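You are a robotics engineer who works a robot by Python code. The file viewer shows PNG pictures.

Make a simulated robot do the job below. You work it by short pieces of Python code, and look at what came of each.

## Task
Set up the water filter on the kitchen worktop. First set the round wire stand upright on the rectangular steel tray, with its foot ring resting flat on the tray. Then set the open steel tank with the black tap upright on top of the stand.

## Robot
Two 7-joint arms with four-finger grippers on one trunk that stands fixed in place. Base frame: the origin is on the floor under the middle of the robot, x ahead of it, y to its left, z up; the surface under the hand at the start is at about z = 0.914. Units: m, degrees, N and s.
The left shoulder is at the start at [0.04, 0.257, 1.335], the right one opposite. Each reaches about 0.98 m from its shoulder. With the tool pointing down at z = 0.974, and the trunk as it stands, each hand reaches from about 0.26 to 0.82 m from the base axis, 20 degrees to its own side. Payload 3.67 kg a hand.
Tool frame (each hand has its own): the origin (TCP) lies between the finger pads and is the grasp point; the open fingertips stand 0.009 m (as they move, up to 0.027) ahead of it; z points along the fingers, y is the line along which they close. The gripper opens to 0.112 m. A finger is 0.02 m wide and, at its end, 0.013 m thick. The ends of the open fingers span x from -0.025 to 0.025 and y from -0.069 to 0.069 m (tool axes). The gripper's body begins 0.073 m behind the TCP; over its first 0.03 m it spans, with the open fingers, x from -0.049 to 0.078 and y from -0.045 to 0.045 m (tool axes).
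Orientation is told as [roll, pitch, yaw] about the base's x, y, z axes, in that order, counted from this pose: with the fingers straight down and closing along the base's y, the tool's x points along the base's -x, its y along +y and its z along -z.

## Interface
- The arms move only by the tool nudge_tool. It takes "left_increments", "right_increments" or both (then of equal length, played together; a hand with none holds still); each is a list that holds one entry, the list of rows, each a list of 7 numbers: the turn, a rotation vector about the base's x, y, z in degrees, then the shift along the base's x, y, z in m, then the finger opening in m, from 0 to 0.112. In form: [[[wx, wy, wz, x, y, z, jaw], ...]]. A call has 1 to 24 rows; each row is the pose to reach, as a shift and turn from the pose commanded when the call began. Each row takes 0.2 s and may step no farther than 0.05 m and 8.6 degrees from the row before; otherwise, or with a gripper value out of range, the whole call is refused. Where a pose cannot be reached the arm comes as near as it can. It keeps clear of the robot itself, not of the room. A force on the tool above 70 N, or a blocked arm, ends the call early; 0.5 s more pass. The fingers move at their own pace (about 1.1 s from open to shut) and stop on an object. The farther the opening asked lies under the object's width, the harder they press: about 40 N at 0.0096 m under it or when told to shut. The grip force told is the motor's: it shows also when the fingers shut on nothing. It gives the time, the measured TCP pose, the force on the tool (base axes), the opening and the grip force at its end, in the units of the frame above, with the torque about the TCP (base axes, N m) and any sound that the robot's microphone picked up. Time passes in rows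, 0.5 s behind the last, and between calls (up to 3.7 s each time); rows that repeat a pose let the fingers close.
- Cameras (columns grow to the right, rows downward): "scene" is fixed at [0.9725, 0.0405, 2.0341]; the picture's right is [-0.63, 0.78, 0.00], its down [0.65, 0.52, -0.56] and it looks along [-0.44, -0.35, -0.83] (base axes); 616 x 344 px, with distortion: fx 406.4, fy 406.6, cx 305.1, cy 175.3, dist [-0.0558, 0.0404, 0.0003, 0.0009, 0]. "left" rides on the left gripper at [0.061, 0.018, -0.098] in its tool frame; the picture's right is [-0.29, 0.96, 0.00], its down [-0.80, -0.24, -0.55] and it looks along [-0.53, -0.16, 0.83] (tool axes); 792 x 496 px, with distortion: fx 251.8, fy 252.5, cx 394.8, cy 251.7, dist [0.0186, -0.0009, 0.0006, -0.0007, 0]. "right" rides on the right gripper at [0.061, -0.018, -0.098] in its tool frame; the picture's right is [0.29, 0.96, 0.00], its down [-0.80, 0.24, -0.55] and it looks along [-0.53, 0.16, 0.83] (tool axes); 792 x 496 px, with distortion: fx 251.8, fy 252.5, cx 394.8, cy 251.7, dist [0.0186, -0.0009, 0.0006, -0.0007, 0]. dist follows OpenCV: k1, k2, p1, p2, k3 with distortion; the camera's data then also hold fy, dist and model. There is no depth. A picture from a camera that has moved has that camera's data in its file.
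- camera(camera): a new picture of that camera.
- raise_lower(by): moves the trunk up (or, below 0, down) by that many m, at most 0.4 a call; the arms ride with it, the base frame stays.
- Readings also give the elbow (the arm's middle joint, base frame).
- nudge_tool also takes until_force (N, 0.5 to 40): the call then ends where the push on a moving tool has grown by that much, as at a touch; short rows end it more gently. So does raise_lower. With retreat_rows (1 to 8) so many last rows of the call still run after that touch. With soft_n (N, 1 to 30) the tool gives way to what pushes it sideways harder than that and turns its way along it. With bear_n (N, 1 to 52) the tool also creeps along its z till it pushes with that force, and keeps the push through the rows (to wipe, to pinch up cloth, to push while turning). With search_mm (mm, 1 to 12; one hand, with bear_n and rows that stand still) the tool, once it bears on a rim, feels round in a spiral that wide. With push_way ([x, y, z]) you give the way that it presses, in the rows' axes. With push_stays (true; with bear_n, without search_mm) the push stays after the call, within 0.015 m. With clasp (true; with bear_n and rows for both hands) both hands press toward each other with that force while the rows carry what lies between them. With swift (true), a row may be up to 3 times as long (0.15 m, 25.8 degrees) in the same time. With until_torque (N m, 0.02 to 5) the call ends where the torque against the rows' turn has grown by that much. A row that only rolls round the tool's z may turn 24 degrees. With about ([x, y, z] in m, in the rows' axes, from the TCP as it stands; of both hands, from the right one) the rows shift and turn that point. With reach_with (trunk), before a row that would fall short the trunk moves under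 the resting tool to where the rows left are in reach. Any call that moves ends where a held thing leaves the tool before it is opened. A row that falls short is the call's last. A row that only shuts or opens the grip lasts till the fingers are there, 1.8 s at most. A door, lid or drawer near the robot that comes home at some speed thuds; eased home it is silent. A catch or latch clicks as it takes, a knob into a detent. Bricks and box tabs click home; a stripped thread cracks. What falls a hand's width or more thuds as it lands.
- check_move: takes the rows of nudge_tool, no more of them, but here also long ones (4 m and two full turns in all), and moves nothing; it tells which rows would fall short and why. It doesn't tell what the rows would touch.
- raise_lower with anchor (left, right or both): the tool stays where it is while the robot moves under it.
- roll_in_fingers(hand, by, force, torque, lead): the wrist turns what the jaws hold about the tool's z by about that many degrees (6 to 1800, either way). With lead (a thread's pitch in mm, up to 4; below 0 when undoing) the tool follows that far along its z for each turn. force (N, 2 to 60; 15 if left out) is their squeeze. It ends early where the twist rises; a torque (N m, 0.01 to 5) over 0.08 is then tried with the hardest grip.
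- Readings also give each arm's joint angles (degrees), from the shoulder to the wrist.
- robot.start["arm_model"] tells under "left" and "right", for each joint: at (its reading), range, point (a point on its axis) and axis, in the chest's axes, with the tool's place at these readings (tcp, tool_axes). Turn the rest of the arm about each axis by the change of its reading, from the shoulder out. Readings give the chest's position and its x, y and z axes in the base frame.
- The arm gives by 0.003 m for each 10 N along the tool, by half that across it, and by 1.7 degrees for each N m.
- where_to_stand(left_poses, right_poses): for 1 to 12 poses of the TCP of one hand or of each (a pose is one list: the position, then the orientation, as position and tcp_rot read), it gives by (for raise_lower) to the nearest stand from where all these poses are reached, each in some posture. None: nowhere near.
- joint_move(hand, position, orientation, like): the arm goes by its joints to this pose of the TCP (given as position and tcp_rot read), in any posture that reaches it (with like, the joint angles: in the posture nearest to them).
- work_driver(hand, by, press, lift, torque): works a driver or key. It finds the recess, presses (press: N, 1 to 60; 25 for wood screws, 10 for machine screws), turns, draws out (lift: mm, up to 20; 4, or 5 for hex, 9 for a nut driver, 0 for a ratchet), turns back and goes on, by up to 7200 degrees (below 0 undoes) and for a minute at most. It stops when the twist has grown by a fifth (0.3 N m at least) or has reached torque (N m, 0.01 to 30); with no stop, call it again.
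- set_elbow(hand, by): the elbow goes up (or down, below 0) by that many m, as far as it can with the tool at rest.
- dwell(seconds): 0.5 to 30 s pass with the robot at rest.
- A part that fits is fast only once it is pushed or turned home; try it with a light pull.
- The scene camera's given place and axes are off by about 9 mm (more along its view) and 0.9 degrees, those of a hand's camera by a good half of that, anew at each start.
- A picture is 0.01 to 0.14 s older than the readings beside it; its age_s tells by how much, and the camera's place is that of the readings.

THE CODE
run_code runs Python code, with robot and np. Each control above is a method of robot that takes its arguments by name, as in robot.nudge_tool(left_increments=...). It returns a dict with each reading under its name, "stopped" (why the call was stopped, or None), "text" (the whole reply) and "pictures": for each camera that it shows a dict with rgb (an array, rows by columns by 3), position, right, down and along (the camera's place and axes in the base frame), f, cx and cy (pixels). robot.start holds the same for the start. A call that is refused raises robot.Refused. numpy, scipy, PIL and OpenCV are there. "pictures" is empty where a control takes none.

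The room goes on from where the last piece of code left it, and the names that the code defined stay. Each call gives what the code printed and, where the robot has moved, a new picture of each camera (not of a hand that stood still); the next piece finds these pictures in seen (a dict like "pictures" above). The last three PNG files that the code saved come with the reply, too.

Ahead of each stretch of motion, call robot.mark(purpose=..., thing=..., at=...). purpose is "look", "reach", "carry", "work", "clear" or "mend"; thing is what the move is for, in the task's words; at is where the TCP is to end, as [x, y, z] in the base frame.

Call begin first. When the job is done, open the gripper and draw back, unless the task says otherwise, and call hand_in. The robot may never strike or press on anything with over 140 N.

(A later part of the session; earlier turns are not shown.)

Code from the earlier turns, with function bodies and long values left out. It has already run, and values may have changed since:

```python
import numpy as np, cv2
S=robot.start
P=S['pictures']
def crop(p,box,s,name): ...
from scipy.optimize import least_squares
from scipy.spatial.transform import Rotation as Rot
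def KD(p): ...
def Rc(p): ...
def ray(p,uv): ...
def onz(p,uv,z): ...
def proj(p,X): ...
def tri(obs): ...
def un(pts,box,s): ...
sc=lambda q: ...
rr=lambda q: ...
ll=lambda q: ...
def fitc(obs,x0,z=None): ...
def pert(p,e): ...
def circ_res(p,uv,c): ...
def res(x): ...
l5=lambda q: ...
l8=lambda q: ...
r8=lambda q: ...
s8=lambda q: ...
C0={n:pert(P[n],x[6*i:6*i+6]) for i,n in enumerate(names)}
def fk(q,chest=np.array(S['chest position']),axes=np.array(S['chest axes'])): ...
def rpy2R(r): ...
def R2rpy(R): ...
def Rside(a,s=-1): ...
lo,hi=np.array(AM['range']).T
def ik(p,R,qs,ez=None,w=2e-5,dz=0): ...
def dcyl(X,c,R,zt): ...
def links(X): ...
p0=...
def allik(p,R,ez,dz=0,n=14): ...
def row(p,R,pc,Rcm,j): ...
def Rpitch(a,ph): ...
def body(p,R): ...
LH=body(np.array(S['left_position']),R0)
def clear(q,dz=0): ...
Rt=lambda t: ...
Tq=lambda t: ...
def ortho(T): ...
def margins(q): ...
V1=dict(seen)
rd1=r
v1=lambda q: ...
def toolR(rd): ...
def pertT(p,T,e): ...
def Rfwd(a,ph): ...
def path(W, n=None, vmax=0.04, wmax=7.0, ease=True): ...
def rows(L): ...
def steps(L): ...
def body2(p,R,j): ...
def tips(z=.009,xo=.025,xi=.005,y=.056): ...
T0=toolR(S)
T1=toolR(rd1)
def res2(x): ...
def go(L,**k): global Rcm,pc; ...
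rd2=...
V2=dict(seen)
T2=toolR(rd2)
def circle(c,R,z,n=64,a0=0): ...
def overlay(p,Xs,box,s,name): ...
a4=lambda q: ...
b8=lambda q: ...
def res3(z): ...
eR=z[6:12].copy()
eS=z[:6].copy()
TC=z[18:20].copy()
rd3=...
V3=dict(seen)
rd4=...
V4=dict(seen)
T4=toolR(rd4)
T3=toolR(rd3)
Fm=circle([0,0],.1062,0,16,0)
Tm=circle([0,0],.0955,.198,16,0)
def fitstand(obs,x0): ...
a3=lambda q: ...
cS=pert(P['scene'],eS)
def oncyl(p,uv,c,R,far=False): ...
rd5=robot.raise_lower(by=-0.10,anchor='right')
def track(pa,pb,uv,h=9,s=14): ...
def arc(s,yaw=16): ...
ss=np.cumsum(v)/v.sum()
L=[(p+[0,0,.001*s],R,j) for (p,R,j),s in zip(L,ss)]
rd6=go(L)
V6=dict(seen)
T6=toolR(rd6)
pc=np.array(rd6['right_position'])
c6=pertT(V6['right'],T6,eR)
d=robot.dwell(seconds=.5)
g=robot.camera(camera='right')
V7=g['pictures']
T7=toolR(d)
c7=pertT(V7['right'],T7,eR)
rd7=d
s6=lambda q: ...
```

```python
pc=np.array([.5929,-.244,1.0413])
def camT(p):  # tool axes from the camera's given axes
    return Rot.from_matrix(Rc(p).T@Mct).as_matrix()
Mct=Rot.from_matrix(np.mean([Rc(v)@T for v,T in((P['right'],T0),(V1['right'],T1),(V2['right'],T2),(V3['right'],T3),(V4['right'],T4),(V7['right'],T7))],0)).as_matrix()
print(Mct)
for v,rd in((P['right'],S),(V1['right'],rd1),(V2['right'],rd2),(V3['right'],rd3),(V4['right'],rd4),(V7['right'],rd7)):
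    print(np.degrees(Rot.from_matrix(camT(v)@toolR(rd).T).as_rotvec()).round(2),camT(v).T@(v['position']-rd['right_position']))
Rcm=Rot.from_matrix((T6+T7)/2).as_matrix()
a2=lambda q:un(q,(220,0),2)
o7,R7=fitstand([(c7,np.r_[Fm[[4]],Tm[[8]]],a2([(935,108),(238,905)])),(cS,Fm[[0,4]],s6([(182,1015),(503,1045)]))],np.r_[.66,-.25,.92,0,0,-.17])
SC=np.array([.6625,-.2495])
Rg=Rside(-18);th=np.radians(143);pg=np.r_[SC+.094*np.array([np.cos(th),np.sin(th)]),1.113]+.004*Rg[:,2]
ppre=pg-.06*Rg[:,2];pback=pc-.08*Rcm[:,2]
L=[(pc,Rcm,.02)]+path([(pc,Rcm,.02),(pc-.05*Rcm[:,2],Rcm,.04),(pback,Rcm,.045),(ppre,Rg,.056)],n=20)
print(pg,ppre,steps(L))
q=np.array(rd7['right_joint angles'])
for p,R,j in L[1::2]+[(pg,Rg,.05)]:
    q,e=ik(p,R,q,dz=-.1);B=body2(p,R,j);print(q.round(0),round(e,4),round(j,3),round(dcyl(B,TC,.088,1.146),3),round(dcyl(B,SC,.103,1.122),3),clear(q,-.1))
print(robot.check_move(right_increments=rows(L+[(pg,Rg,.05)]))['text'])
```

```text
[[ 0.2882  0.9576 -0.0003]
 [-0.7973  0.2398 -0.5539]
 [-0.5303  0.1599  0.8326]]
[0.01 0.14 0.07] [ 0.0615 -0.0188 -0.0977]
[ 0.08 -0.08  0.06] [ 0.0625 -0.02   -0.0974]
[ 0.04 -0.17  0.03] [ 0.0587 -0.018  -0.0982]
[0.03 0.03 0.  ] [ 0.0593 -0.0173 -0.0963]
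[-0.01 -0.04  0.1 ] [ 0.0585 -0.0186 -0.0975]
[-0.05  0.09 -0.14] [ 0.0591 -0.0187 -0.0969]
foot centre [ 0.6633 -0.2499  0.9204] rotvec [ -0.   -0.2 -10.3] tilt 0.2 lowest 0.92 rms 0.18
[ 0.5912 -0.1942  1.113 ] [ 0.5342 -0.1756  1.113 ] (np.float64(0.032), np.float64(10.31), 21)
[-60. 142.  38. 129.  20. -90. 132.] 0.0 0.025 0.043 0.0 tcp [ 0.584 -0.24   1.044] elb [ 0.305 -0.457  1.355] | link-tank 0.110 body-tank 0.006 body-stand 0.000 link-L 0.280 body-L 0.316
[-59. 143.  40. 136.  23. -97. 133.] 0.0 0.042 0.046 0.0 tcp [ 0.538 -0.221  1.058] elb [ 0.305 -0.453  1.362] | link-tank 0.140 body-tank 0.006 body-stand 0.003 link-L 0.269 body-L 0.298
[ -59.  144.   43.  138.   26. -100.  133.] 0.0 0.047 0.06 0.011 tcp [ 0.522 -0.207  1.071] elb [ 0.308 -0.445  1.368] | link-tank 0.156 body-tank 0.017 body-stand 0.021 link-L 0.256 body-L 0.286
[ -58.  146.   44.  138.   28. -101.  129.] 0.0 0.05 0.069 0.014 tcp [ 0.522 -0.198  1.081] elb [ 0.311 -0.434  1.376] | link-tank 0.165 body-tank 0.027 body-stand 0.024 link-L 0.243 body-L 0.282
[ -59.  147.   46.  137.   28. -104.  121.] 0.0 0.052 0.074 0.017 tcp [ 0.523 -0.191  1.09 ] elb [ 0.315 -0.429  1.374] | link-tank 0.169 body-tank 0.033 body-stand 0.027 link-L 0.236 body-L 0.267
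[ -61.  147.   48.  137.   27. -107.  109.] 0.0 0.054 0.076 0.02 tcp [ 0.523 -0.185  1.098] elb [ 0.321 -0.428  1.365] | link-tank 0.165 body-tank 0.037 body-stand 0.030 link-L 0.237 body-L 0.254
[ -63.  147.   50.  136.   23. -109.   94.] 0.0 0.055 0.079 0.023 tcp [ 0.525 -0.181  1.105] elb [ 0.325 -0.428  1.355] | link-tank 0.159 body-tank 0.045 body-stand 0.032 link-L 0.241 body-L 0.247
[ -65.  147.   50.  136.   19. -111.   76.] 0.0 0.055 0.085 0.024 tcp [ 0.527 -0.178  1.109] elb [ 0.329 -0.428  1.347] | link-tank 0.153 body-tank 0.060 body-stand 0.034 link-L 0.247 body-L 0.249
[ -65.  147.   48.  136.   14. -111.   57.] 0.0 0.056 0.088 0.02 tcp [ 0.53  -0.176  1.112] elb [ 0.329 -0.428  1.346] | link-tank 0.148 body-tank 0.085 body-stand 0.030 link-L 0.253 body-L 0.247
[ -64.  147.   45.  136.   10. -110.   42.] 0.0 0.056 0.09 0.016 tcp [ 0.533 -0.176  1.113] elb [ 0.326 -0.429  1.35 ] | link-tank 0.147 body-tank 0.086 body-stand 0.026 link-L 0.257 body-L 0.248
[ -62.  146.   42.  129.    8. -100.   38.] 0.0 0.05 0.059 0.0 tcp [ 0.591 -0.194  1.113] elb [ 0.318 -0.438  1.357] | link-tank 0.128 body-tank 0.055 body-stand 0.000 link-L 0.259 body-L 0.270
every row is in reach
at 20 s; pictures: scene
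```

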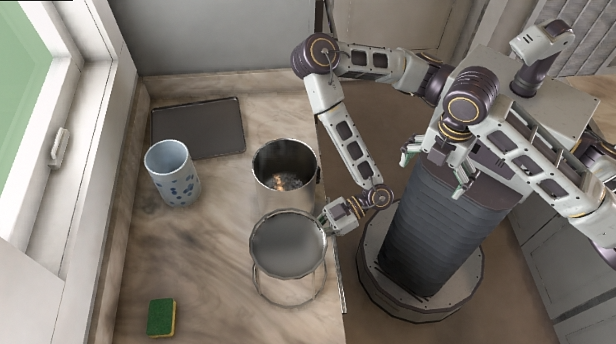

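```python
L=[(pc,Rcm,.02)]+path([(pc,Rcm,.02),(pc-.05*Rcm[:,2],Rcm,.04),(pback,Rot.from_rotvec(.06*Rot.from_matrix(Rg@Rcm.T).as_rotvec()).as_matrix()@Rcm,.045),(ppre,Rg,.05)],n=23)
print(steps(L))
t=robot.check_move(right_increments=rows(L))['text'];print(t)
if t.startswith('every') and steps(L)[1]<8.6:
    robot.mark(purpose='mend',thing='round wire stand',at=pg.tolist())
    rd8=go(L)
```

```text
(np.float64(0.0297), np.float64(5.08), 24)
every row is in reach
time_s: 25.5
right_position: [0.5343, -0.1764, 1.1134]
right_tcp_rot: [-90.2, -0.2, 72.0]
right_force: [0.3, 0.0, 0.2]
right_ft_torque: [0.0, -0.01, 0.04]
right_width: 0.0507
right_gripper_force: 0.1
right_joint angles: [-62.8, 147.0, 44.7, 137.0, 9.6, -109.7, 39.0]
right_elbow: [0.3241, -0.4302, 1.3543]
right joints allow a turn about the tool's z of: [130.0, -210.0]
trunk travel left (down, up): [-0.355, 0.158] 
stopped: None
at 26 s; pictures: scene, right
```

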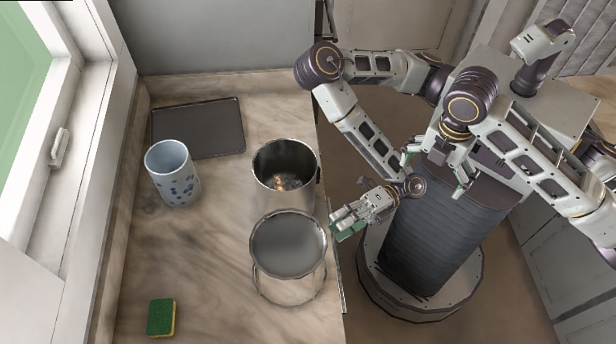

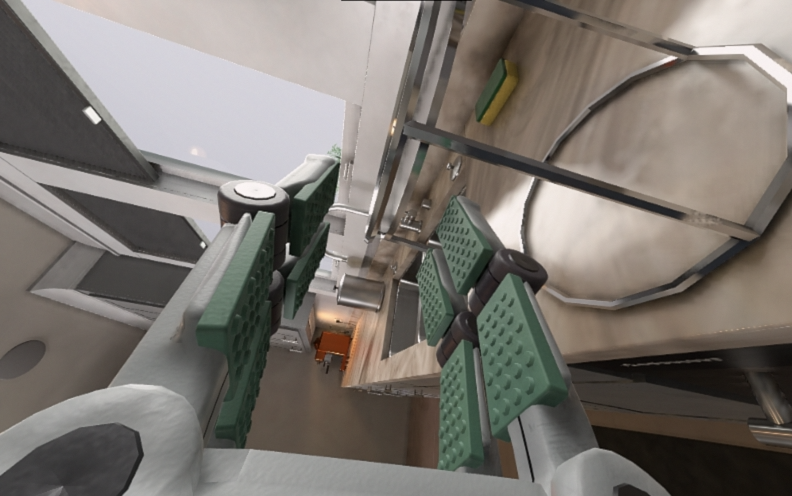

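```python
V8=dict(seen)
def cam(v): return pertT(v,camT(v),eR)
c8=cam(V8['right']);print(c8['position'])
overlay(c8,[Fm@R7.T+o7,Tm@R7.T+o7,circle(SC,.09,1.104,32)],(280,0,792,340),3,'a.png')
overlay(c8,[Fm@R7.T+o7,Tm@R7.T+o7,circle(SC,.09,1.104,32)],(280,60,500,300),5,'b.png')
# pad extent along tool z from the start picture
c0=cam(P['right'])
for uv in v1([(272,240),(175,382),(580,575),(400,725)]):
    d_=ray(c0,uv)[0]@T0;o_=(c0['position']-p0)@T0;print(o_+d_*(.057-o_[1])/d_[1])
```

```text
[ 0.4349 -0.2047  1.1249]
[0.0255 0.057  0.0069]
[0.0058 0.057  0.0073]
[ 0.0255  0.057  -0.0396]
[ 0.0072  0.057  -0.0387]
at 26 s; pictures: a.png, b.png
```

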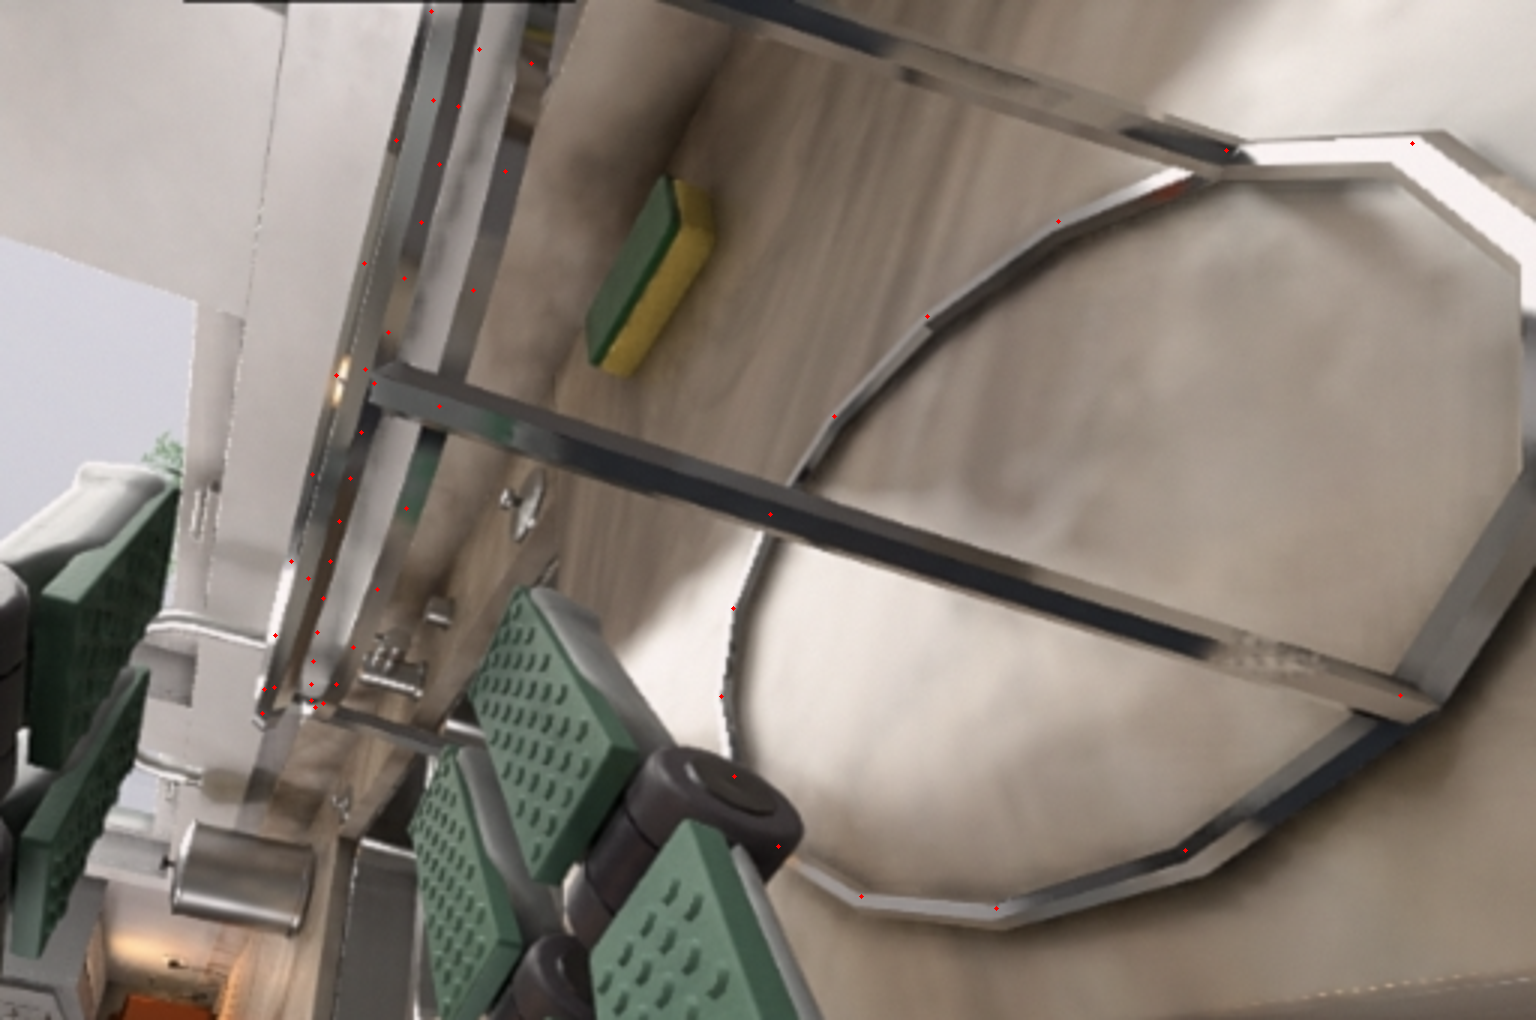

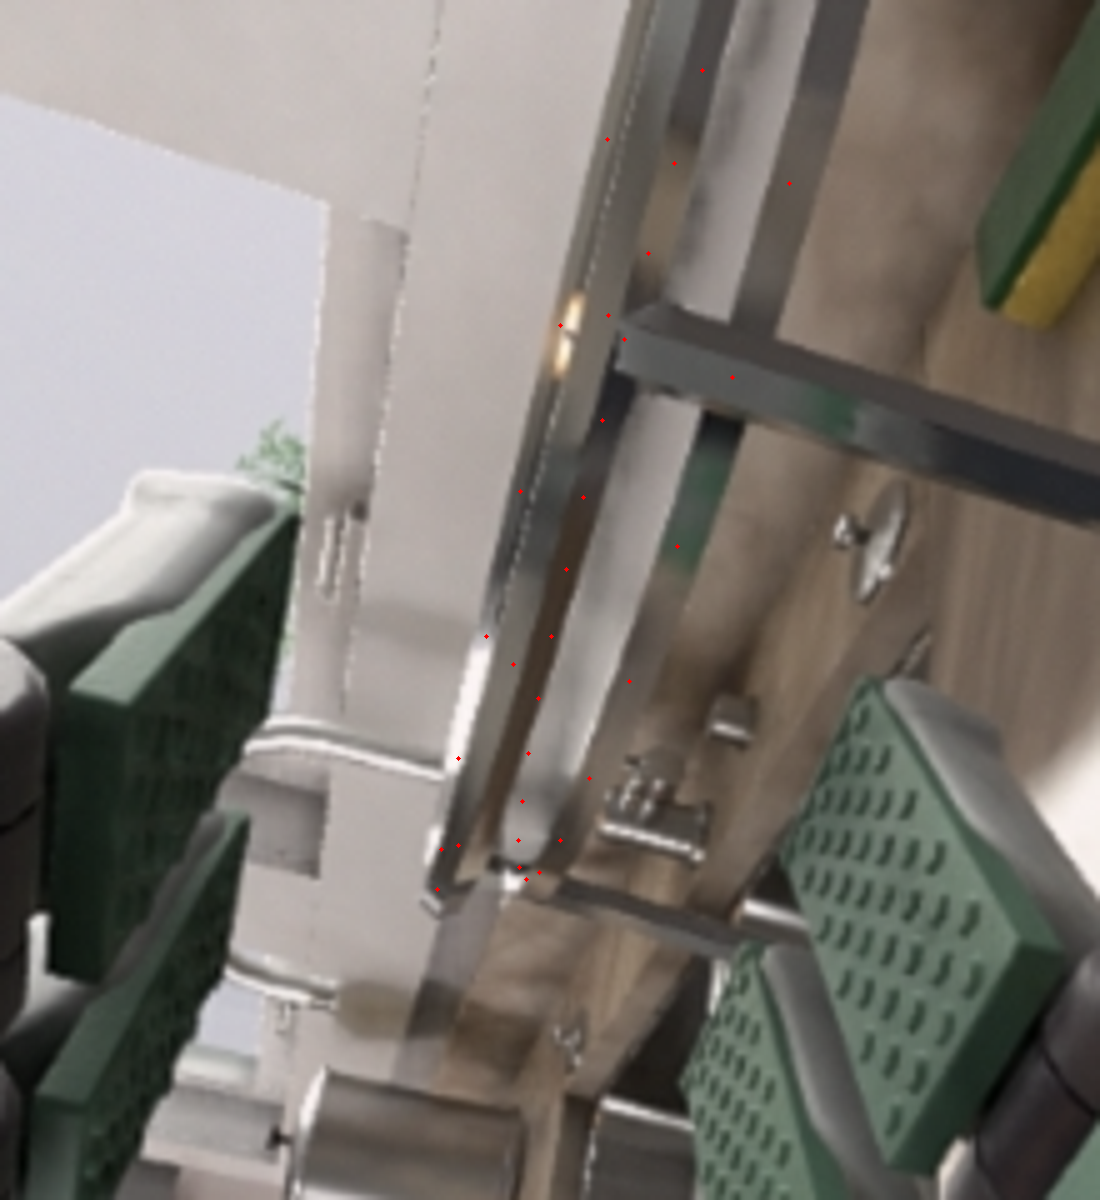

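```python
a38=lambda q:un(q,(280,0),3)
M8=np.r_[Fm[[8,7,6,12,11,13,14]],Tm[[8]]];uv8=a38([(1412,703),(1192,862),(1000,915),(1228,162),(1415,150),(1060,233),(930,326),(362,378)])
o8,R8=fitstand([(c8,M8,uv8)],np.r_[.66,-.25,.92,0,0,-.17])
SC=(o8+R8@[0,0,.19])[:2];th=np.radians(144)
pg=np.r_[SC+.094*np.array([np.cos(th),np.sin(th)]),1.1125]+.004*Rg[:,2];print(SC,pg,(Tm[8]@R8.T+o8-pg)@Rg)
L=path([(pc,Rcm,.05),(pg,Rg,.042)],n=6)+[(pg,Rg,0.)]
robot.mark(purpose='reach',thing='round wire stand',at=pg.tolist())
if abs(SC-[.6625,-.2495]).max()<.005: rd9=go(L)
```

```text
foot centre [ 0.6616 -0.2475  0.9193] rotvec [-0.   0.5 -9.8] tilt 0.5 lowest 0.9184 rms 0.53
[ 0.6632 -0.2477] [ 0.591  -0.1937  1.1125] [ 0.0427 -0.0056 -0.009 ]
time_s: 28.4
right_position: [0.5924, -0.194, 1.1131]
right_tcp_rot: [-88.9, -0.5, 72.1]
right_force: [-0.7, -0.9, -1.6]
right_ft_torque: [0.38, 0.52, 0.04]
right_width: 0.0198
right_gripper_force: 39.9
right_joint angles: [-61.9, 144.4, 43.9, 130.0, 8.7, -99.9, 37.3]
right_elbow: [0.3141, -0.4431, 1.3568]
right joints allow a turn about the tool's z of: [140.0, -210.0]
trunk travel left (down, up): [-0.355, 0.158] 
stopped: None
at 28 s; pictures: scene, right
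```

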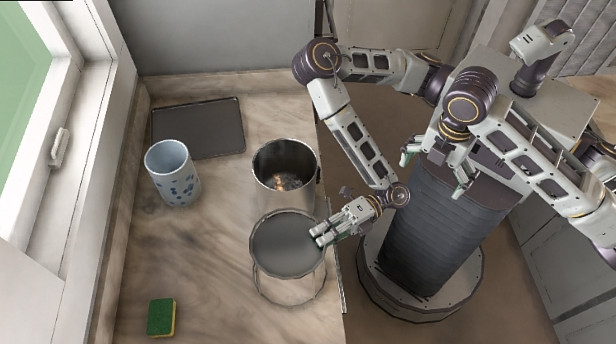

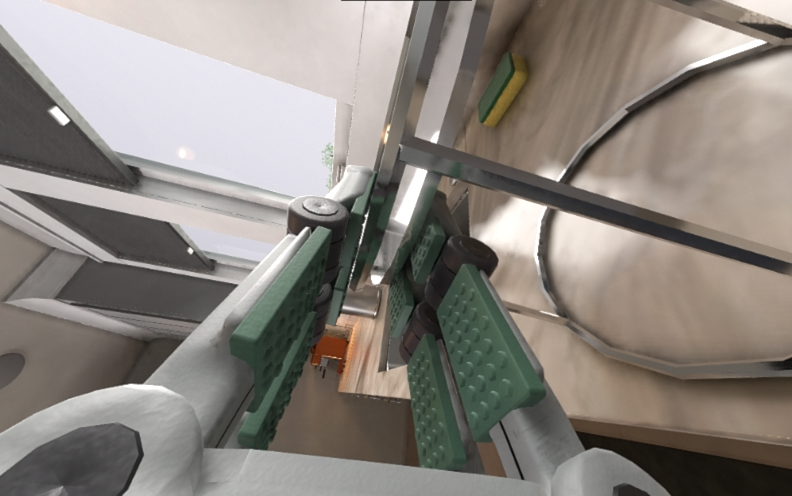

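```python
V9=dict(seen)
L=path([(pc,Rcm,0),(pc+[.003,0,.015],Rg,0),(pc+[.02,.002,.035],Rg,0)],n=5)
robot.mark(purpose='carry',thing='round wire stand',at=[.44,-.77,1.115])
rd10=go(L)
```

```text
time_s: 30.4
right_position: [0.611, -0.1908, 1.1488]
right_tcp_rot: [-89.9, 0.1, 72.1]
right_force: [1.1, -0.2, -7.1]
right_ft_torque: [0.37, 0.51, 0.0]
right_width: 0.0198
right_gripper_force: 39.7
right_joint angles: [-58.4, 143.6, 45.6, 128.4, 11.1, -96.6, 34.0]
right_elbow: [0.3043, -0.4473, 1.3729]
right joints allow a turn about the tool's z of: [140.0, -210.0]
trunk travel left (down, up): [-0.355, 0.158] 
stopped: None
at 30 s; pictures: scene, right
```

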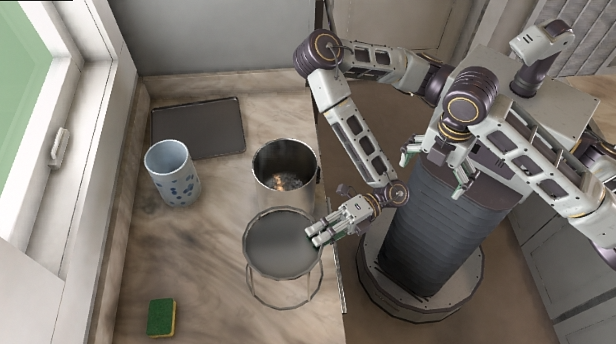

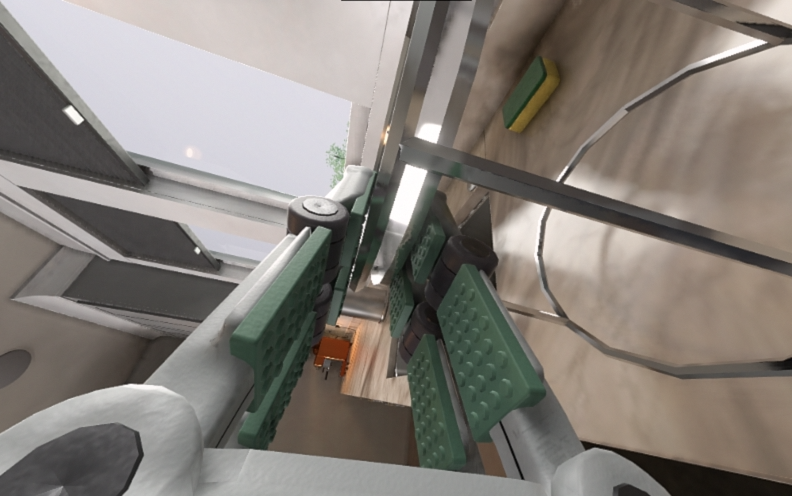

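```python
V10=dict(seen);c10=cam(V10['right']);T10=camT(V10['right'])
r4=lambda q:un(q,(20,0),4)
edges={'CA':[(c0,r4([(335,5),(250,145),(175,275),(110,385)])),(cS,sc([(150,150),(300,128),(450,107)]))],
'AD':[(c0,r4([(125,462),(220,540),(340,632)])),(cS,sc([(123,180),(124,280)]))],
'CB':[(c0,r4([(680,10),(810,175),(960,360),(1060,480)])),(cS,sc([(475,130),(490,220),(503,300)]))],
'BD':[(c0,r4([(1065,550),(990,625),(915,695)])),(cS,sc([(480,330),(400,343),(310,357)]))]}
def tres(x,sel):
    u=np.array([np.cos(x[2]),np.sin(x[2])]);v=np.array([-u[1],u[0]]);r=[]
    for k,(n,h) in {'AD':(u,x[3]),'CB':(-u,x[3]),'BD':(v,x[4]),'CA':(-v,x[4])}.items():
        for i in sel:
            c,uv=edges[k][i];r.append((onz(c,uv,zr)[:,:2]-x[:2])@n-h)
    return np.concatenate(r)
for zr in(.925,.93,.935):
  for sel in([0],[1],[0,1]):
    o=least_squares(tres,[.47,-.86,-.7,.16,.13],args=(sel,));print(zr,sel,o.x,np.degrees(o.x[2]).round(1),o.fun.std().round(4))
o10,R10=np.array(o8)+[.02,.002,.035],R8
overlay(c10,[Fm@R10.T+o10,Tm@R10.T+o10],(340,0,792,400),3,'a.png')
```

```text
0.925 [0] [ 0.4835 -0.8568 -0.6796  0.1673  0.1351] -38.9 0.0012
0.925 [1] [ 0.4766 -0.8533 -0.6703  0.1639  0.1368] -38.4 0.0004
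0.925 [0, 1] [ 0.4806 -0.8552 -0.67    0.1657  0.1361] -38.4 0.0028
0.93 [0] [ 0.4818 -0.8532 -0.6796  0.1657  0.1337] -38.9 0.0012
0.93 [1] [ 0.4788 -0.8493 -0.6703  0.1631  0.1362] -38.4 0.0004
0.93 [0, 1] [ 0.4806 -0.8514 -0.6711  0.1644  0.1352] -38.5 0.002
0.935 [0] [ 0.4802 -0.8497 -0.6796  0.164   0.1324] -38.9 0.0011
0.935 [1] [ 0.481  -0.8453 -0.6703  0.1624  0.1356] -38.4 0.0004
0.935 [0, 1] [ 0.4807 -0.8475 -0.6721  0.1632  0.1342] -38.5 0.002
at 30 s; pictures: a.png
```

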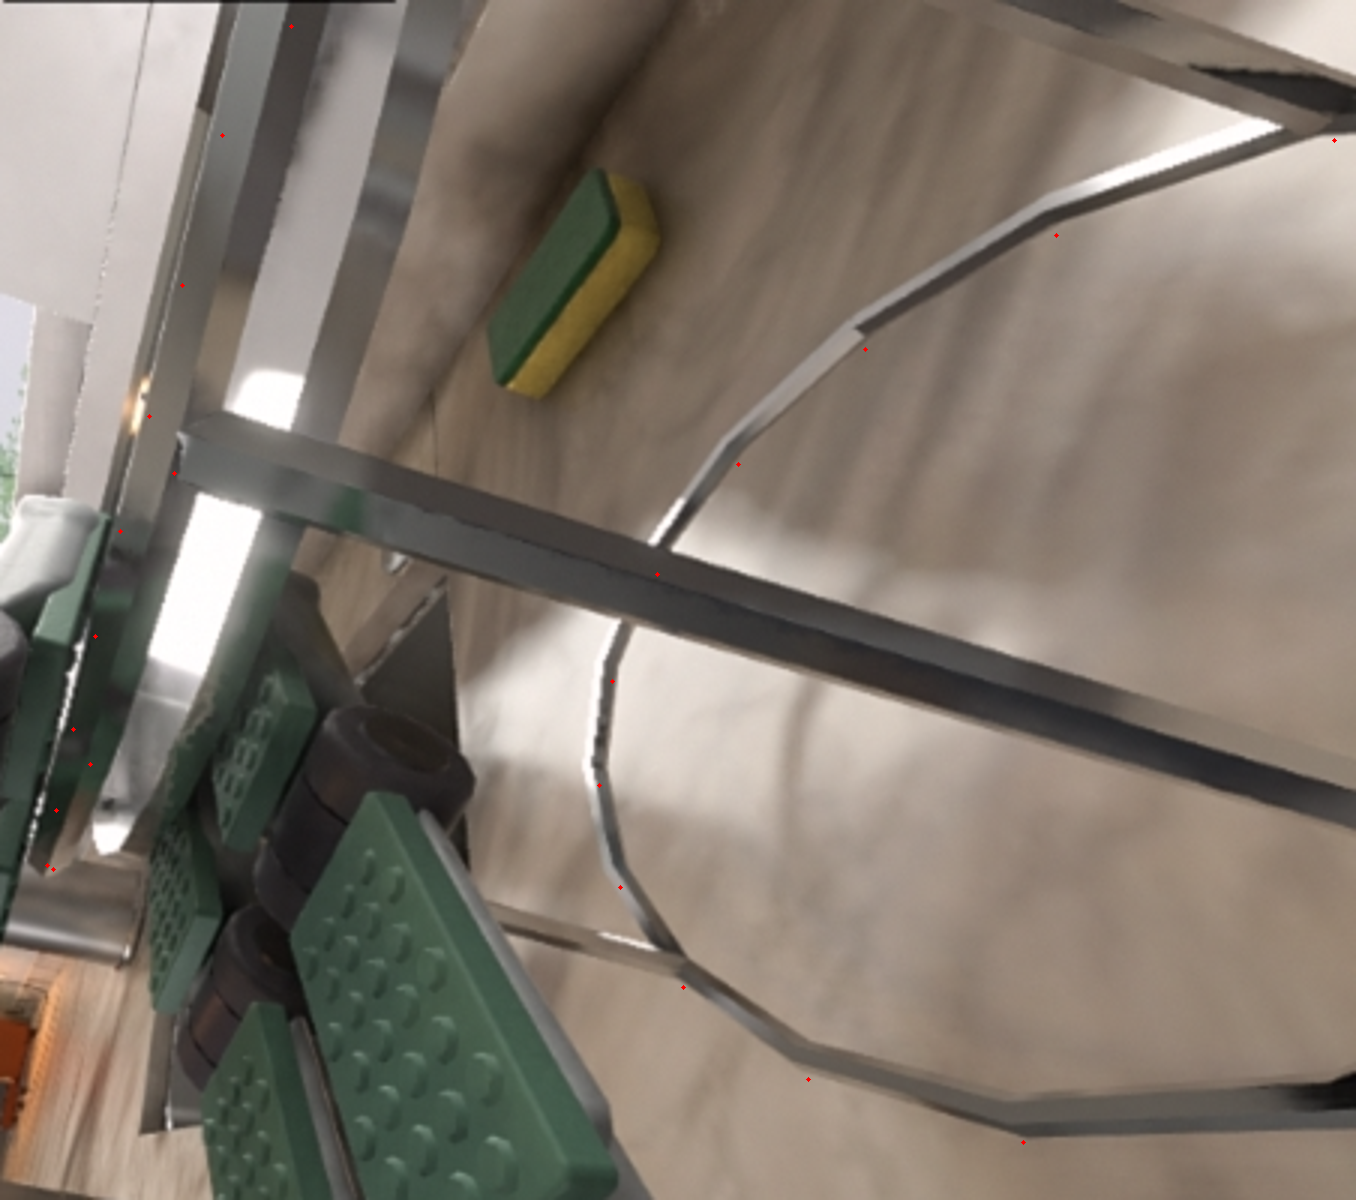

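```python
a10=lambda q:un(q,(340,0),3)
M10=np.r_[Fm[[12,13,14,15,3,4,5,6]],Tm[[8]]];uv10=a10([(1325,113),(1045,210),(855,330),(730,445),(612,873),(678,963),(800,1052),(1015,1118),(160,435)])
o10,R10=fitstand([(c10,M10,uv10)],np.r_[.68,-.25,.95,0,0,-.17])
# stand relative to the commanded tool pose
oh=Rcm.T@(o10-pc);Rh=Rcm.T@R10;print(oh)
TRc=np.array([.481,-.850]);tu=np.array([np.cos(-.674),np.sin(-.674)]);tv=np.array([-tu[1],tu[0]])
tgt=TRc-.01*tu
def level(R,Rh):
    n=(R@Rh)[:,2];ax=np.cross(n,[0,0,1]);return Rot.from_rotvec(ax).as_matrix()@R
MC=np.array([.683,-.695])
def wall(X): return ((X[:,:2]-[.064,-.675])@[.729,.685]).min()
for ad in(-45,-52,-60):
    Rd=level(Rside(ad),Rh);pd=np.r_[tgt,.922]-Rd@oh
    pu=pc+[0,0,.158];zt=1.385
    W=[(pu,Rcm,0),(np.array([pu[0]+.03,pu[1]-.05,zt-.01]),Rside(-20),0),(np.r_[(pu[:2]+pd[:2])/2+[.02,0],zt],Rside((ad-18)/2),0),(np.r_[pd[:2]+[0,.03],zt-.035],Rd,0),(np.r_[pd[:2],1.27],Rd,0),(pd+[0,0,.04],Rd,0)]
    L=path(W,n=30);q=np.array(rd10['right_joint angles']);print(ad,pd)
    for p,R,j in L[1::2]:
        q,e=ik(p,R,q,dz=.058);X,_=fk(q);X=X+[0,0,.058];St=(np.r_[Fm,Tm]@Rh.T+oh)@R.T+p
        dl=np.linalg.norm(links(X)[:,None]-(LH+[0,0,.058])[None],axis=2).min()
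        print(q.round(0),round(e,4),p.round(3),X[3].round(2),'st-tank %.3f st-mug %.3f link-tank %.3f wall %.3f %.3f L %.3f'%(dcyl(St,TC,.088,1.146),dcyl(St,MC,.064,1.11),dcyl(links(X),TC,.088,1.146),wall(body2(p,R,.02)),wall(X[3:]),dl))
```

```text
foot centre [ 0.6834 -0.25    0.9574] rotvec [ -0.3  -0.1 -10. ] tilt 0.3 lowest 0.9569 rms 0.76
[0.0331 0.1901 0.0869]
-45 [ 0.4348 -0.7598  1.1124]
[-56. 142.  46. 127.  12. -93.  32.] 0.0 [ 0.624 -0.204  1.331] [ 0.29 -0.46  1.54] st-tank 0.042 st-mug 0.266 link-tank 0.247 wall 0.594 0.316 L 0.144
[-51. 137.  46. 126.  14. -87.  27.] 0.0 [ 0.641 -0.236  1.373] [ 0.27 -0.48  1.55] st-tank 0.055 st-mug 0.242 link-tank 0.263 wall 0.586 0.279 L 0.126
[-47. 130.  43. 128.  12. -86.  25.] 0.0 [ 0.634 -0.281  1.379] [ 0.24 -0.51  1.54] st-tank 0.045 st-mug 0.201 link-tank 0.251 wall 0.554 0.237 L 0.140
[-42. 120.  38. 132.   9. -84.  21.] 0.0 [ 0.612 -0.335  1.382] [ 0.19 -0.55  1.52] st-tank 0.046 st-mug 0.149 link-tank 0.242 wall 0.504 0.177 L 0.163
[-37. 105.  33. 136.   4. -82.  12.] 0.0 [ 0.582 -0.395  1.384] [ 0.13 -0.59  1.46] st-tank 0.048 st-mug 0.106 link-tank 0.239 wall 0.446 0.105 L 0.201
[-37.  87.  36. 138.  -2. -77.  -2.] 0.0 [ 0.552 -0.455  1.385] [ 0.06 -0.61  1.38] st-tank 0.048 st-mug 0.086 link-tank 0.239 wall 0.388 0.043 L 0.245
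[-40.  73.  43. 139.  -4. -71. -11.] 0.0 [ 0.526 -0.513  1.384] [ 0.01 -0.6   1.31] st-tank 0.049 st-mug 0.084 link-tank 0.240 wall 0.336 0.010 L 0.292
[-43.  62.  50. 138.  -3. -64. -18.] 0.0 [ 0.496 -0.576  1.381] [-0.04 -0.58  1.27] st-tank 0.079 st-mug 0.081 link-tank 0.245 wall 0.278 -0.011 L 0.344
[-46.  55.  55. 135.  -2. -58. -22.] 0.0 [ 0.466 -0.638  1.374] [-0.08 -0.56  1.25] st-tank 0.134 st-mug 0.074 link-tank 0.257 wall 0.221 -0.023 L 0.393
[-48.  50.  59. 131.  -2. -52. -24.] 0.0 [ 0.444 -0.692  1.364] [-0.1  -0.55  1.24] st-tank 0.186 st-mug 0.079 link-tank 0.273 wall 0.173 -0.029 L 0.393
[-48.  49.  59. 127.  -2. -47. -25.] 0.0 [ 0.435 -0.73   1.35 ] [-0.11 -0.54  1.24] st-tank 0.224 st-mug 0.087 link-tank 0.282 wall 0.143 -0.030 L 0.393
[-46.  46.  53. 121. -10. -40. -21.] 0.0 [ 0.435 -0.756  1.297] [-0.11 -0.53  1.22] st-tank 0.250 st-mug 0.085 link-tank 0.261 wall 0.125 -0.023 L 0.393
[-41.  40.  46. 117. -20. -35. -17.] 0.0 [ 0.435 -0.76   1.235] [-0.11 -0.5   1.19] st-tank 0.253 st-mug 0.088 link-tank 0.233 wall 0.123 -0.006 L 0.393
[-35.  35.  40. 113. -30. -30. -14.] 0.0 [ 0.435 -0.76   1.179] [-0.1  -0.47  1.15] st-tank 0.253 st-mug 0.088 link-tank 0.217 wall 0.123 0.019 L 0.393
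[-33.  31.  38. 111. -35. -27. -13.] 0.0 [ 0.435 -0.76   1.152] [-0.09 -0.46  1.13] st-tank 0.253 st-mug 0.088 link-tank 0.215 wall 0.123 0.033 L 0.393
-52 [ 0.4453 -0.7557  1.1124]
[-56. 142.  46. 127.  12. -93.  32.] 0.0 [ 0.624 -0.204  1.331] [ 0.29 -0.46  1.54] st-tank 0.042 st-mug 0.266 link-tank 0.247 wall 0.594 0.316 L 0.144
[-51. 137.  46. 126.  14. -88.  27.] 0.0 [ 0.641 -0.235  1.373] [ 0.27 -0.48  1.55] st-tank 0.055 st-mug 0.243 link-tank 0.263 wall 0.587 0.279 L 0.126
[-48. 130.  43. 127.  13. -86.  25.] 0.0 [ 0.634 -0.28   1.379] [ 0.24 -0.51  1.54] st-tank 0.045 st-mug 0.201 link-tank 0.252 wall 0.555 0.240 L 0.139
[-43. 121.  38. 131.  10. -85.  21.] 0.0 [ 0.613 -0.334  1.382] [ 0.2  -0.55  1.52] st-tank 0.046 st-mug 0.149 link-tank 0.242 wall 0.507 0.185 L 0.160
[-37. 109.  33. 135.   6. -85.  14.] 0.0 [ 0.585 -0.394  1.384] [ 0.14 -0.58  1.48] st-tank 0.048 st-mug 0.106 link-tank 0.239 wall 0.452 0.120 L 0.193
[-35.  93.  34. 137.  -0. -82.   3.] 0.0 [ 0.557 -0.454  1.385] [ 0.08 -0.61  1.4 ] st-tank 0.048 st-mug 0.086 link-tank 0.239 wall 0.398 0.060 L 0.233
[-37.  79.  39. 137.  -4. -78.  -7.] 0.0 [ 0.532 -0.511  1.384] [ 0.03 -0.61  1.34] st-tank 0.050 st-mug 0.084 link-tank 0.239 wall 0.349 0.024 L 0.276
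[-40.  68.  45. 136.  -6. -73. -14.] 0.0 [ 0.503 -0.574  1.381] [-0.01 -0.59  1.29] st-tank 0.080 st-mug 0.080 link-tank 0.240 wall 0.294 0.001 L 0.324
[-43.  60.  50. 134.  -7. -68. -18.] 0.0 [ 0.475 -0.636  1.374] [-0.05 -0.57  1.26] st-tank 0.134 st-mug 0.073 link-tank 0.246 wall 0.241 -0.013 L 0.375
[-44.  55.  53. 130.  -7. -63. -20.] 0.0 [ 0.453 -0.689  1.363] [-0.07 -0.56  1.25] st-tank 0.186 st-mug 0.078 link-tank 0.256 wall 0.194 -0.019 L 0.393
[-45.  54.  54. 126.  -8. -59. -19.] 0.0 [ 0.445 -0.727  1.349] [-0.08 -0.56  1.25] st-tank 0.223 st-mug 0.088 link-tank 0.258 wall 0.164 -0.022 L 0.393
[-45.  51.  49. 121. -16. -52. -14.] 0.0 [ 0.445 -0.753  1.295] [-0.09 -0.55  1.23] st-tank 0.248 st-mug 0.089 link-tank 0.231 wall 0.147 -0.020 L 0.393
[-42.  48.  41. 117. -26. -49.  -7.] 0.0 [ 0.445 -0.756  1.234] [-0.09 -0.53  1.21] st-tank 0.251 st-mug 0.090 link-tank 0.199 wall 0.144 -0.014 L 0.393
[-39.  45.  34. 113. -35. -47.  -1.] 0.0 [ 0.445 -0.756  1.179] [-0.09 -0.52  1.19] st-tank 0.251 st-mug 0.090 link-tank 0.181 wall 0.144 -0.004 L 0.393
[-38.  44.  31. 110. -40. -46.   2.] 0.0 [ 0.445 -0.756  1.152] [-0.08 -0.51  1.18] st-tank 0.251 st-mug 0.090 link-tank 0.178 wall 0.144 0.002 L 0.393
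-60 [ 0.4578 -0.7527  1.1124]
[-56. 142.  46. 127.  12. -93.  32.] 0.0 [ 0.623 -0.204  1.331] [ 0.29 -0.46  1.54] st-tank 0.042 st-mug 0.266 link-tank 0.247 wall 0.594 0.316 L 0.144
[-51. 137.  46. 126.  14. -88.  27.] 0.0 [ 0.64  -0.235  1.373] [ 0.27 -0.48  1.55] st-tank 0.055 st-mug 0.243 link-tank 0.263 wall 0.587 0.280 L 0.126
[-48. 131.  43. 127.  13. -86.  25.] 0.0 [ 0.635 -0.279  1.379] [ 0.24 -0.51  1.54] st-tank 0.046 st-mug 0.202 link-tank 0.252 wall 0.556 0.242 L 0.138
[-44. 123.  39. 130.  11. -87.  22.] 0.0 [ 0.615 -0.333  1.382] [ 0.2  -0.54  1.52] st-tank 0.046 st-mug 0.148 link-tank 0.243 wall 0.511 0.193 L 0.157
[-39. 113.  34. 133.   8. -88.  17.] 0.0 [ 0.589 -0.393  1.384] [ 0.16 -0.57  1.49] st-tank 0.048 st-mug 0.106 link-tank 0.239 wall 0.460 0.137 L 0.186
[-35. 100.  32. 135.   3. -87.   8.] 0.0 [ 0.562 -0.453  1.385] [ 0.11 -0.6   1.44] st-tank 0.048 st-mug 0.086 link-tank 0.239 wall 0.410 0.082 L 0.221
[-35.  86.  34. 135.  -2. -85.  -2.] 0.0 [ 0.539 -0.51   1.384] [ 0.06 -0.61  1.37] st-tank 0.051 st-mug 0.084 link-tank 0.238 wall 0.364 0.043 L 0.260
[-37.  75.  40. 134.  -6. -82.  -9.] 0.0 [ 0.512 -0.573  1.38 ] [ 0.02 -0.6   1.32] st-tank 0.083 st-mug 0.080 link-tank 0.236 wall 0.313 0.017 L 0.305
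[-39.  68.  44. 131.  -9. -79. -13.] 0.0 [ 0.485 -0.635  1.373] [-0.01 -0.59  1.29] st-tank 0.136 st-mug 0.074 link-tank 0.237 wall 0.259 0.002 L 0.353
[-41.  63.  47. 127. -11. -76. -15.] 0.0 [ 0.465 -0.688  1.363] [-0.03 -0.58  1.27] st-tank 0.187 st-mug 0.079 link-tank 0.237 wall 0.215 -0.006 L 0.393
[-42.  61.  48. 124. -12. -71. -14.] 0.0 [ 0.458 -0.725  1.349] [-0.04 -0.58  1.27] st-tank 0.224 st-mug 0.088 link-tank 0.234 wall 0.187 -0.010 L 0.393
[-43.  59.  43. 119. -18. -66.  -7.] 0.0 [ 0.458 -0.75   1.294] [-0.05 -0.57  1.26] st-tank 0.248 st-mug 0.086 link-tank 0.200 wall 0.170 -0.012 L 0.393
[-43.  58.  35. 115. -25. -65.   1.] 0.0 [ 0.458 -0.753  1.234] [-0.05 -0.57  1.25] st-tank 0.251 st-mug 0.087 link-tank 0.162 wall 0.168 -0.011 L 0.393
[-40.  58.  27. 111. -32. -65.   8.] 0.0 [ 0.458 -0.753  1.178] [-0.05 -0.56  1.24] st-tank 0.251 st-mug 0.087 link-tank 0.140 wall 0.168 -0.006 L 0.393
[-39.  58.  23. 108. -35. -65.  11.] 0.0 [ 0.458 -0.753  1.152] [-0.05 -0.56  1.24] st-tank 0.251 st-mug 0.087 link-tank 0.136 wall 0.168 -0.002 L 0.393
at 30 s; pictures: none, as the robot has not moved
```

```python
overlay(V10['scene'],[],(290,0,380,130),8,'a.png')
overlay(P['scene'],[],(290,0,380,130),8,'b.png')
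wn=np.array([.719,.695,0]);fn=np.array([-.695,.719,0])
print(onz(cS,[(310,95),(322,180),(344,340)],.916),onz(cS,sc([(125,115),(400,100),(750,88)]),.916))
w0=onz(cS,[(309.5,92.5)],.916)[0];print(w0)
for off in(-.02,-.06,-.1,-.2):
  for nm,uv in(('panel',(312,30)),('panel',(311,70)),('door',(322,30)),('door',(318.5,110)),('hbase',(322,36)),('hend',(334,39)),('hup',(325,3))):
    d_=ray(cS,uv)[0];X=cS['position']+d_*((w0-cS['position'])@wn+off)/(d_@wn);print(off,nm,X,round((X-w0)@fn,3))
```

```text
[[ 0.0735 -0.653   0.916 ]
 [ 0.3534 -0.3729  0.916 ]
 [ 0.7148 -0.0129  0.916 ]] [[ 0.4835 -1.1117  0.916 ]
 [ 0.2984 -0.9222  0.916 ]
 [ 0.0666 -0.6732  0.916 ]]
[ 0.0643 -0.6631  0.916 ]
-0.02 panel [ 0.0472 -0.6742  1.1884] 0.004
-0.02 panel [ 0.0463 -0.6734  1.0121] 0.005
-0.02 door [ 0.0235 -0.6497  1.187 ] 0.038
-0.02 door [ 0.0205 -0.6467  0.7929] 0.042
-0.02 hbase [ 0.0226 -0.6489  1.1626] 0.039
-0.02 hend [-0.007  -0.6182  1.1482] 0.082
-0.02 hup [ 0.0202 -0.6463  1.2886] 0.043
-0.06 panel [ 0.0154 -0.699   1.159 ] 0.008
-0.06 panel [ 0.0146 -0.6981  0.9766] 0.009
-0.06 door [-0.0091 -0.6736  1.1575] 0.043
-0.06 door [-0.0122 -0.6704  0.7499] 0.048
-0.06 hbase [-0.0099 -0.6727  1.1322] 0.045
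-0.06 hend [-0.0406 -0.641   1.1174] 0.089
-0.06 hup [-0.0125 -0.6701  1.2626] 0.048
-0.1 panel [-0.0163 -0.7237  1.1295] 0.012
-0.1 panel [-0.0172 -0.7228  0.9411] 0.014
-0.1 door [-0.0417 -0.6975  1.128 ] 0.049
-0.1 door [-0.0448 -0.6942  0.7069] 0.053
-0.1 hbase [-0.0425 -0.6966  1.1019] 0.05
-0.1 hend [-0.0742 -0.6638  1.0866] 0.096
-0.1 hup [-0.0452 -0.6938  1.2366] 0.054
-0.2 panel [-0.0957 -0.7855  1.0559] 0.023
-0.2 panel [-0.0966 -0.7845  0.8524] 0.025
-0.2 door [-0.123  -0.7571  1.0542] 0.063
-0.2 door [-0.1265 -0.7536  0.5993] 0.068
-0.2 hbase [-0.124  -0.7562  1.026 ] 0.064
-0.2 hend [-0.1582 -0.7208  1.0095] 0.113
-0.2 hup [-0.1269 -0.7532  1.1716] 0.068
at 30 s; pictures: a.png, b.png
```

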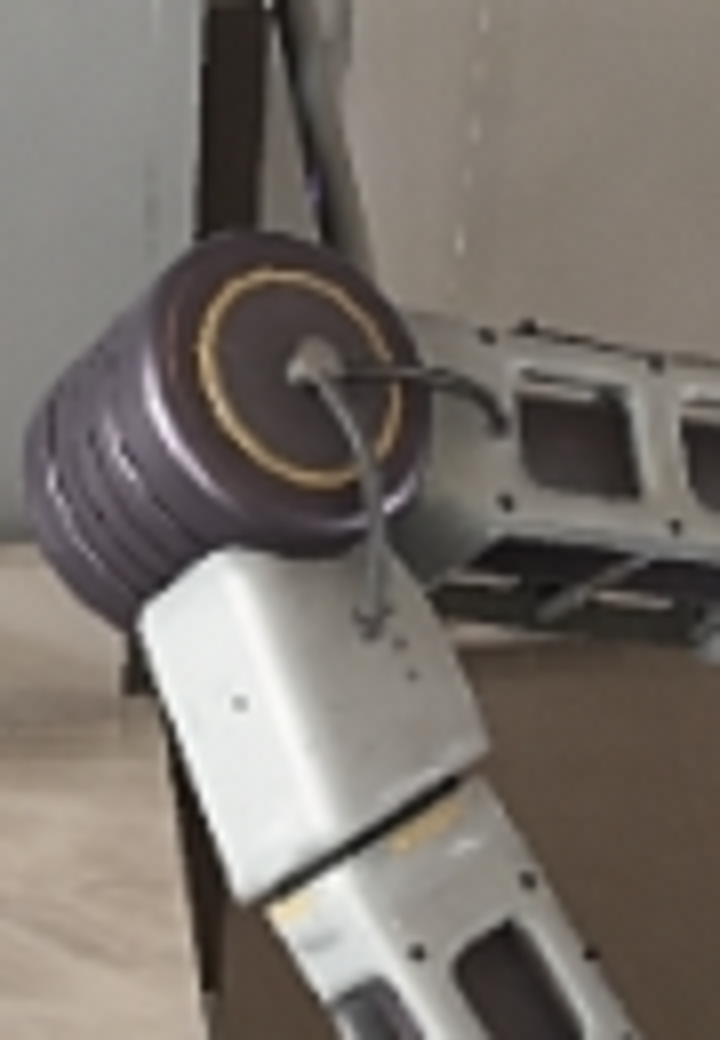

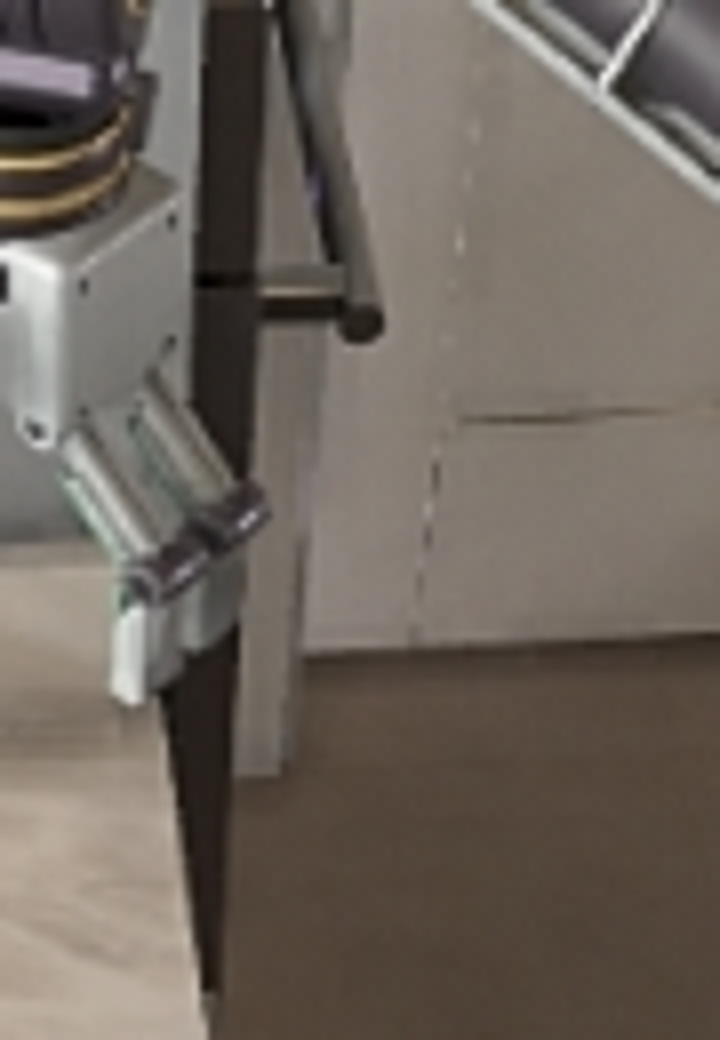

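```python
def jac(q,dz=0):
    X,T=fk(q);J=np.zeros((6,7))
    for i in range(7):
        dq=q.copy();dq[i]+=.01;X2,T2_=fk(dq);J[:,i]=np.r_[X2[-1]-X[-1],Rot.from_matrix(T2_@T.T).as_rotvec()-Rot.from_matrix(T@T.T).as_rotvec()]/.01
    return X+[0,0,dz],T,J
def sim(q,L,dz,off=np.zeros(3)):
    q=np.array(q,float);out=[]
    for p,R,j in L:
        for it in range(3):
            X,T,J=jac(q,dz);e=np.r_[p-off-X[-1],Rot.from_matrix(R@T.T).as_rotvec()]
            dq=np.linalg.pinv(J)@e;bad=((q+dq>hi)|(q+dq<lo))
            if bad.any():
                d0=np.where(bad,np.clip(q+dq,lo,hi)-q,0);J2=J*(~bad);dq=d0+np.linalg.pinv(J2,rcond=1e-2)@(e-J@d0)
            q=np.clip(q+dq,lo,hi)
        out.append(q.copy())
    return out
qof=lambda rd:np.array(rd['right_joint angles'])
for ra,rb,dza,dzb in((rd1,rd2,0,0),(rd2,rd3,0,0),(rd3,rd4,0,0),(rd4,rd5,0,-.1),(rd5,rd7,-.1,-.1),(rd8,rd9,-.1,-.1),(rd9,rd10,-.1,-.1)):
    Xa,Ta=fk(qof(ra));Xb,Tb=fk(qof(rb))
    print(qof(ra),qof(rb),(sim(qof(ra),path([(Xa[-1],ortho(Ta),0),(Xb[-1],ortho(Tb),0)],n=10),0)[-1]-qof(rb)).round(1))
overlay(C0['left'],[np.array([[.042,-.669,z_] for z_ in np.linspace(0,1.3,14)])],(0,0,300,200),4,'a.png')
```

```text
[-30.  106.9  41.9 129.8  33.9 -62.4  -6.3] [-65.1 140.8  48.6 121.9  48.  -84.1 126. ] [-0.9 -0.6  1.  -0.  -0.5 -0.6 -0.6]
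[-65.1 140.8  48.6 121.9  48.  -84.1 126. ] [-65.8 146.7  37.2 108.5  46.6 -69.2 127.4] [-0.2 -0.2  0.3 -0.  -0.1 -0.2 -0.2]
[-65.8 146.7  37.2 108.5  46.6 -69.2 127.4] [-56.5 143.6  39.8 111.5  54.3 -71.  119.1] [ 0.1  0.1 -0.1 -0.   0.   0.1  0. ]
[-56.5 143.6  39.8 111.5  54.3 -71.  119.1] [-47.1 140.2  43.9 112.8  62.8 -75.  109.3] [ 0.5  0.4 -0.7 -0.   0.4  0.5  0.2]
[-47.1 140.2  43.9 112.8  62.8 -75.  109.3] [-60.1 141.9  38.1 128.4  19.8 -89.8 131.8] [ 4.5  5.1 -4.8  0.   3.4  2.1  5.2]
[ -62.8  147.    44.7  137.     9.6 -109.7   39. ] [-61.9 144.4  43.9 130.    8.7 -99.9  37.3] [ 0.4  0.3 -0.3  0.   0.3  0.1  0.4]
[-61.9 144.4  43.9 130.    8.7 -99.9  37.3] [-58.4 143.6  45.6 128.4  11.1 -96.6  34. ] [-0.1 -0.   0.1 -0.  -0.  -0.  -0.1]
at 30 s; pictures: a.png
```

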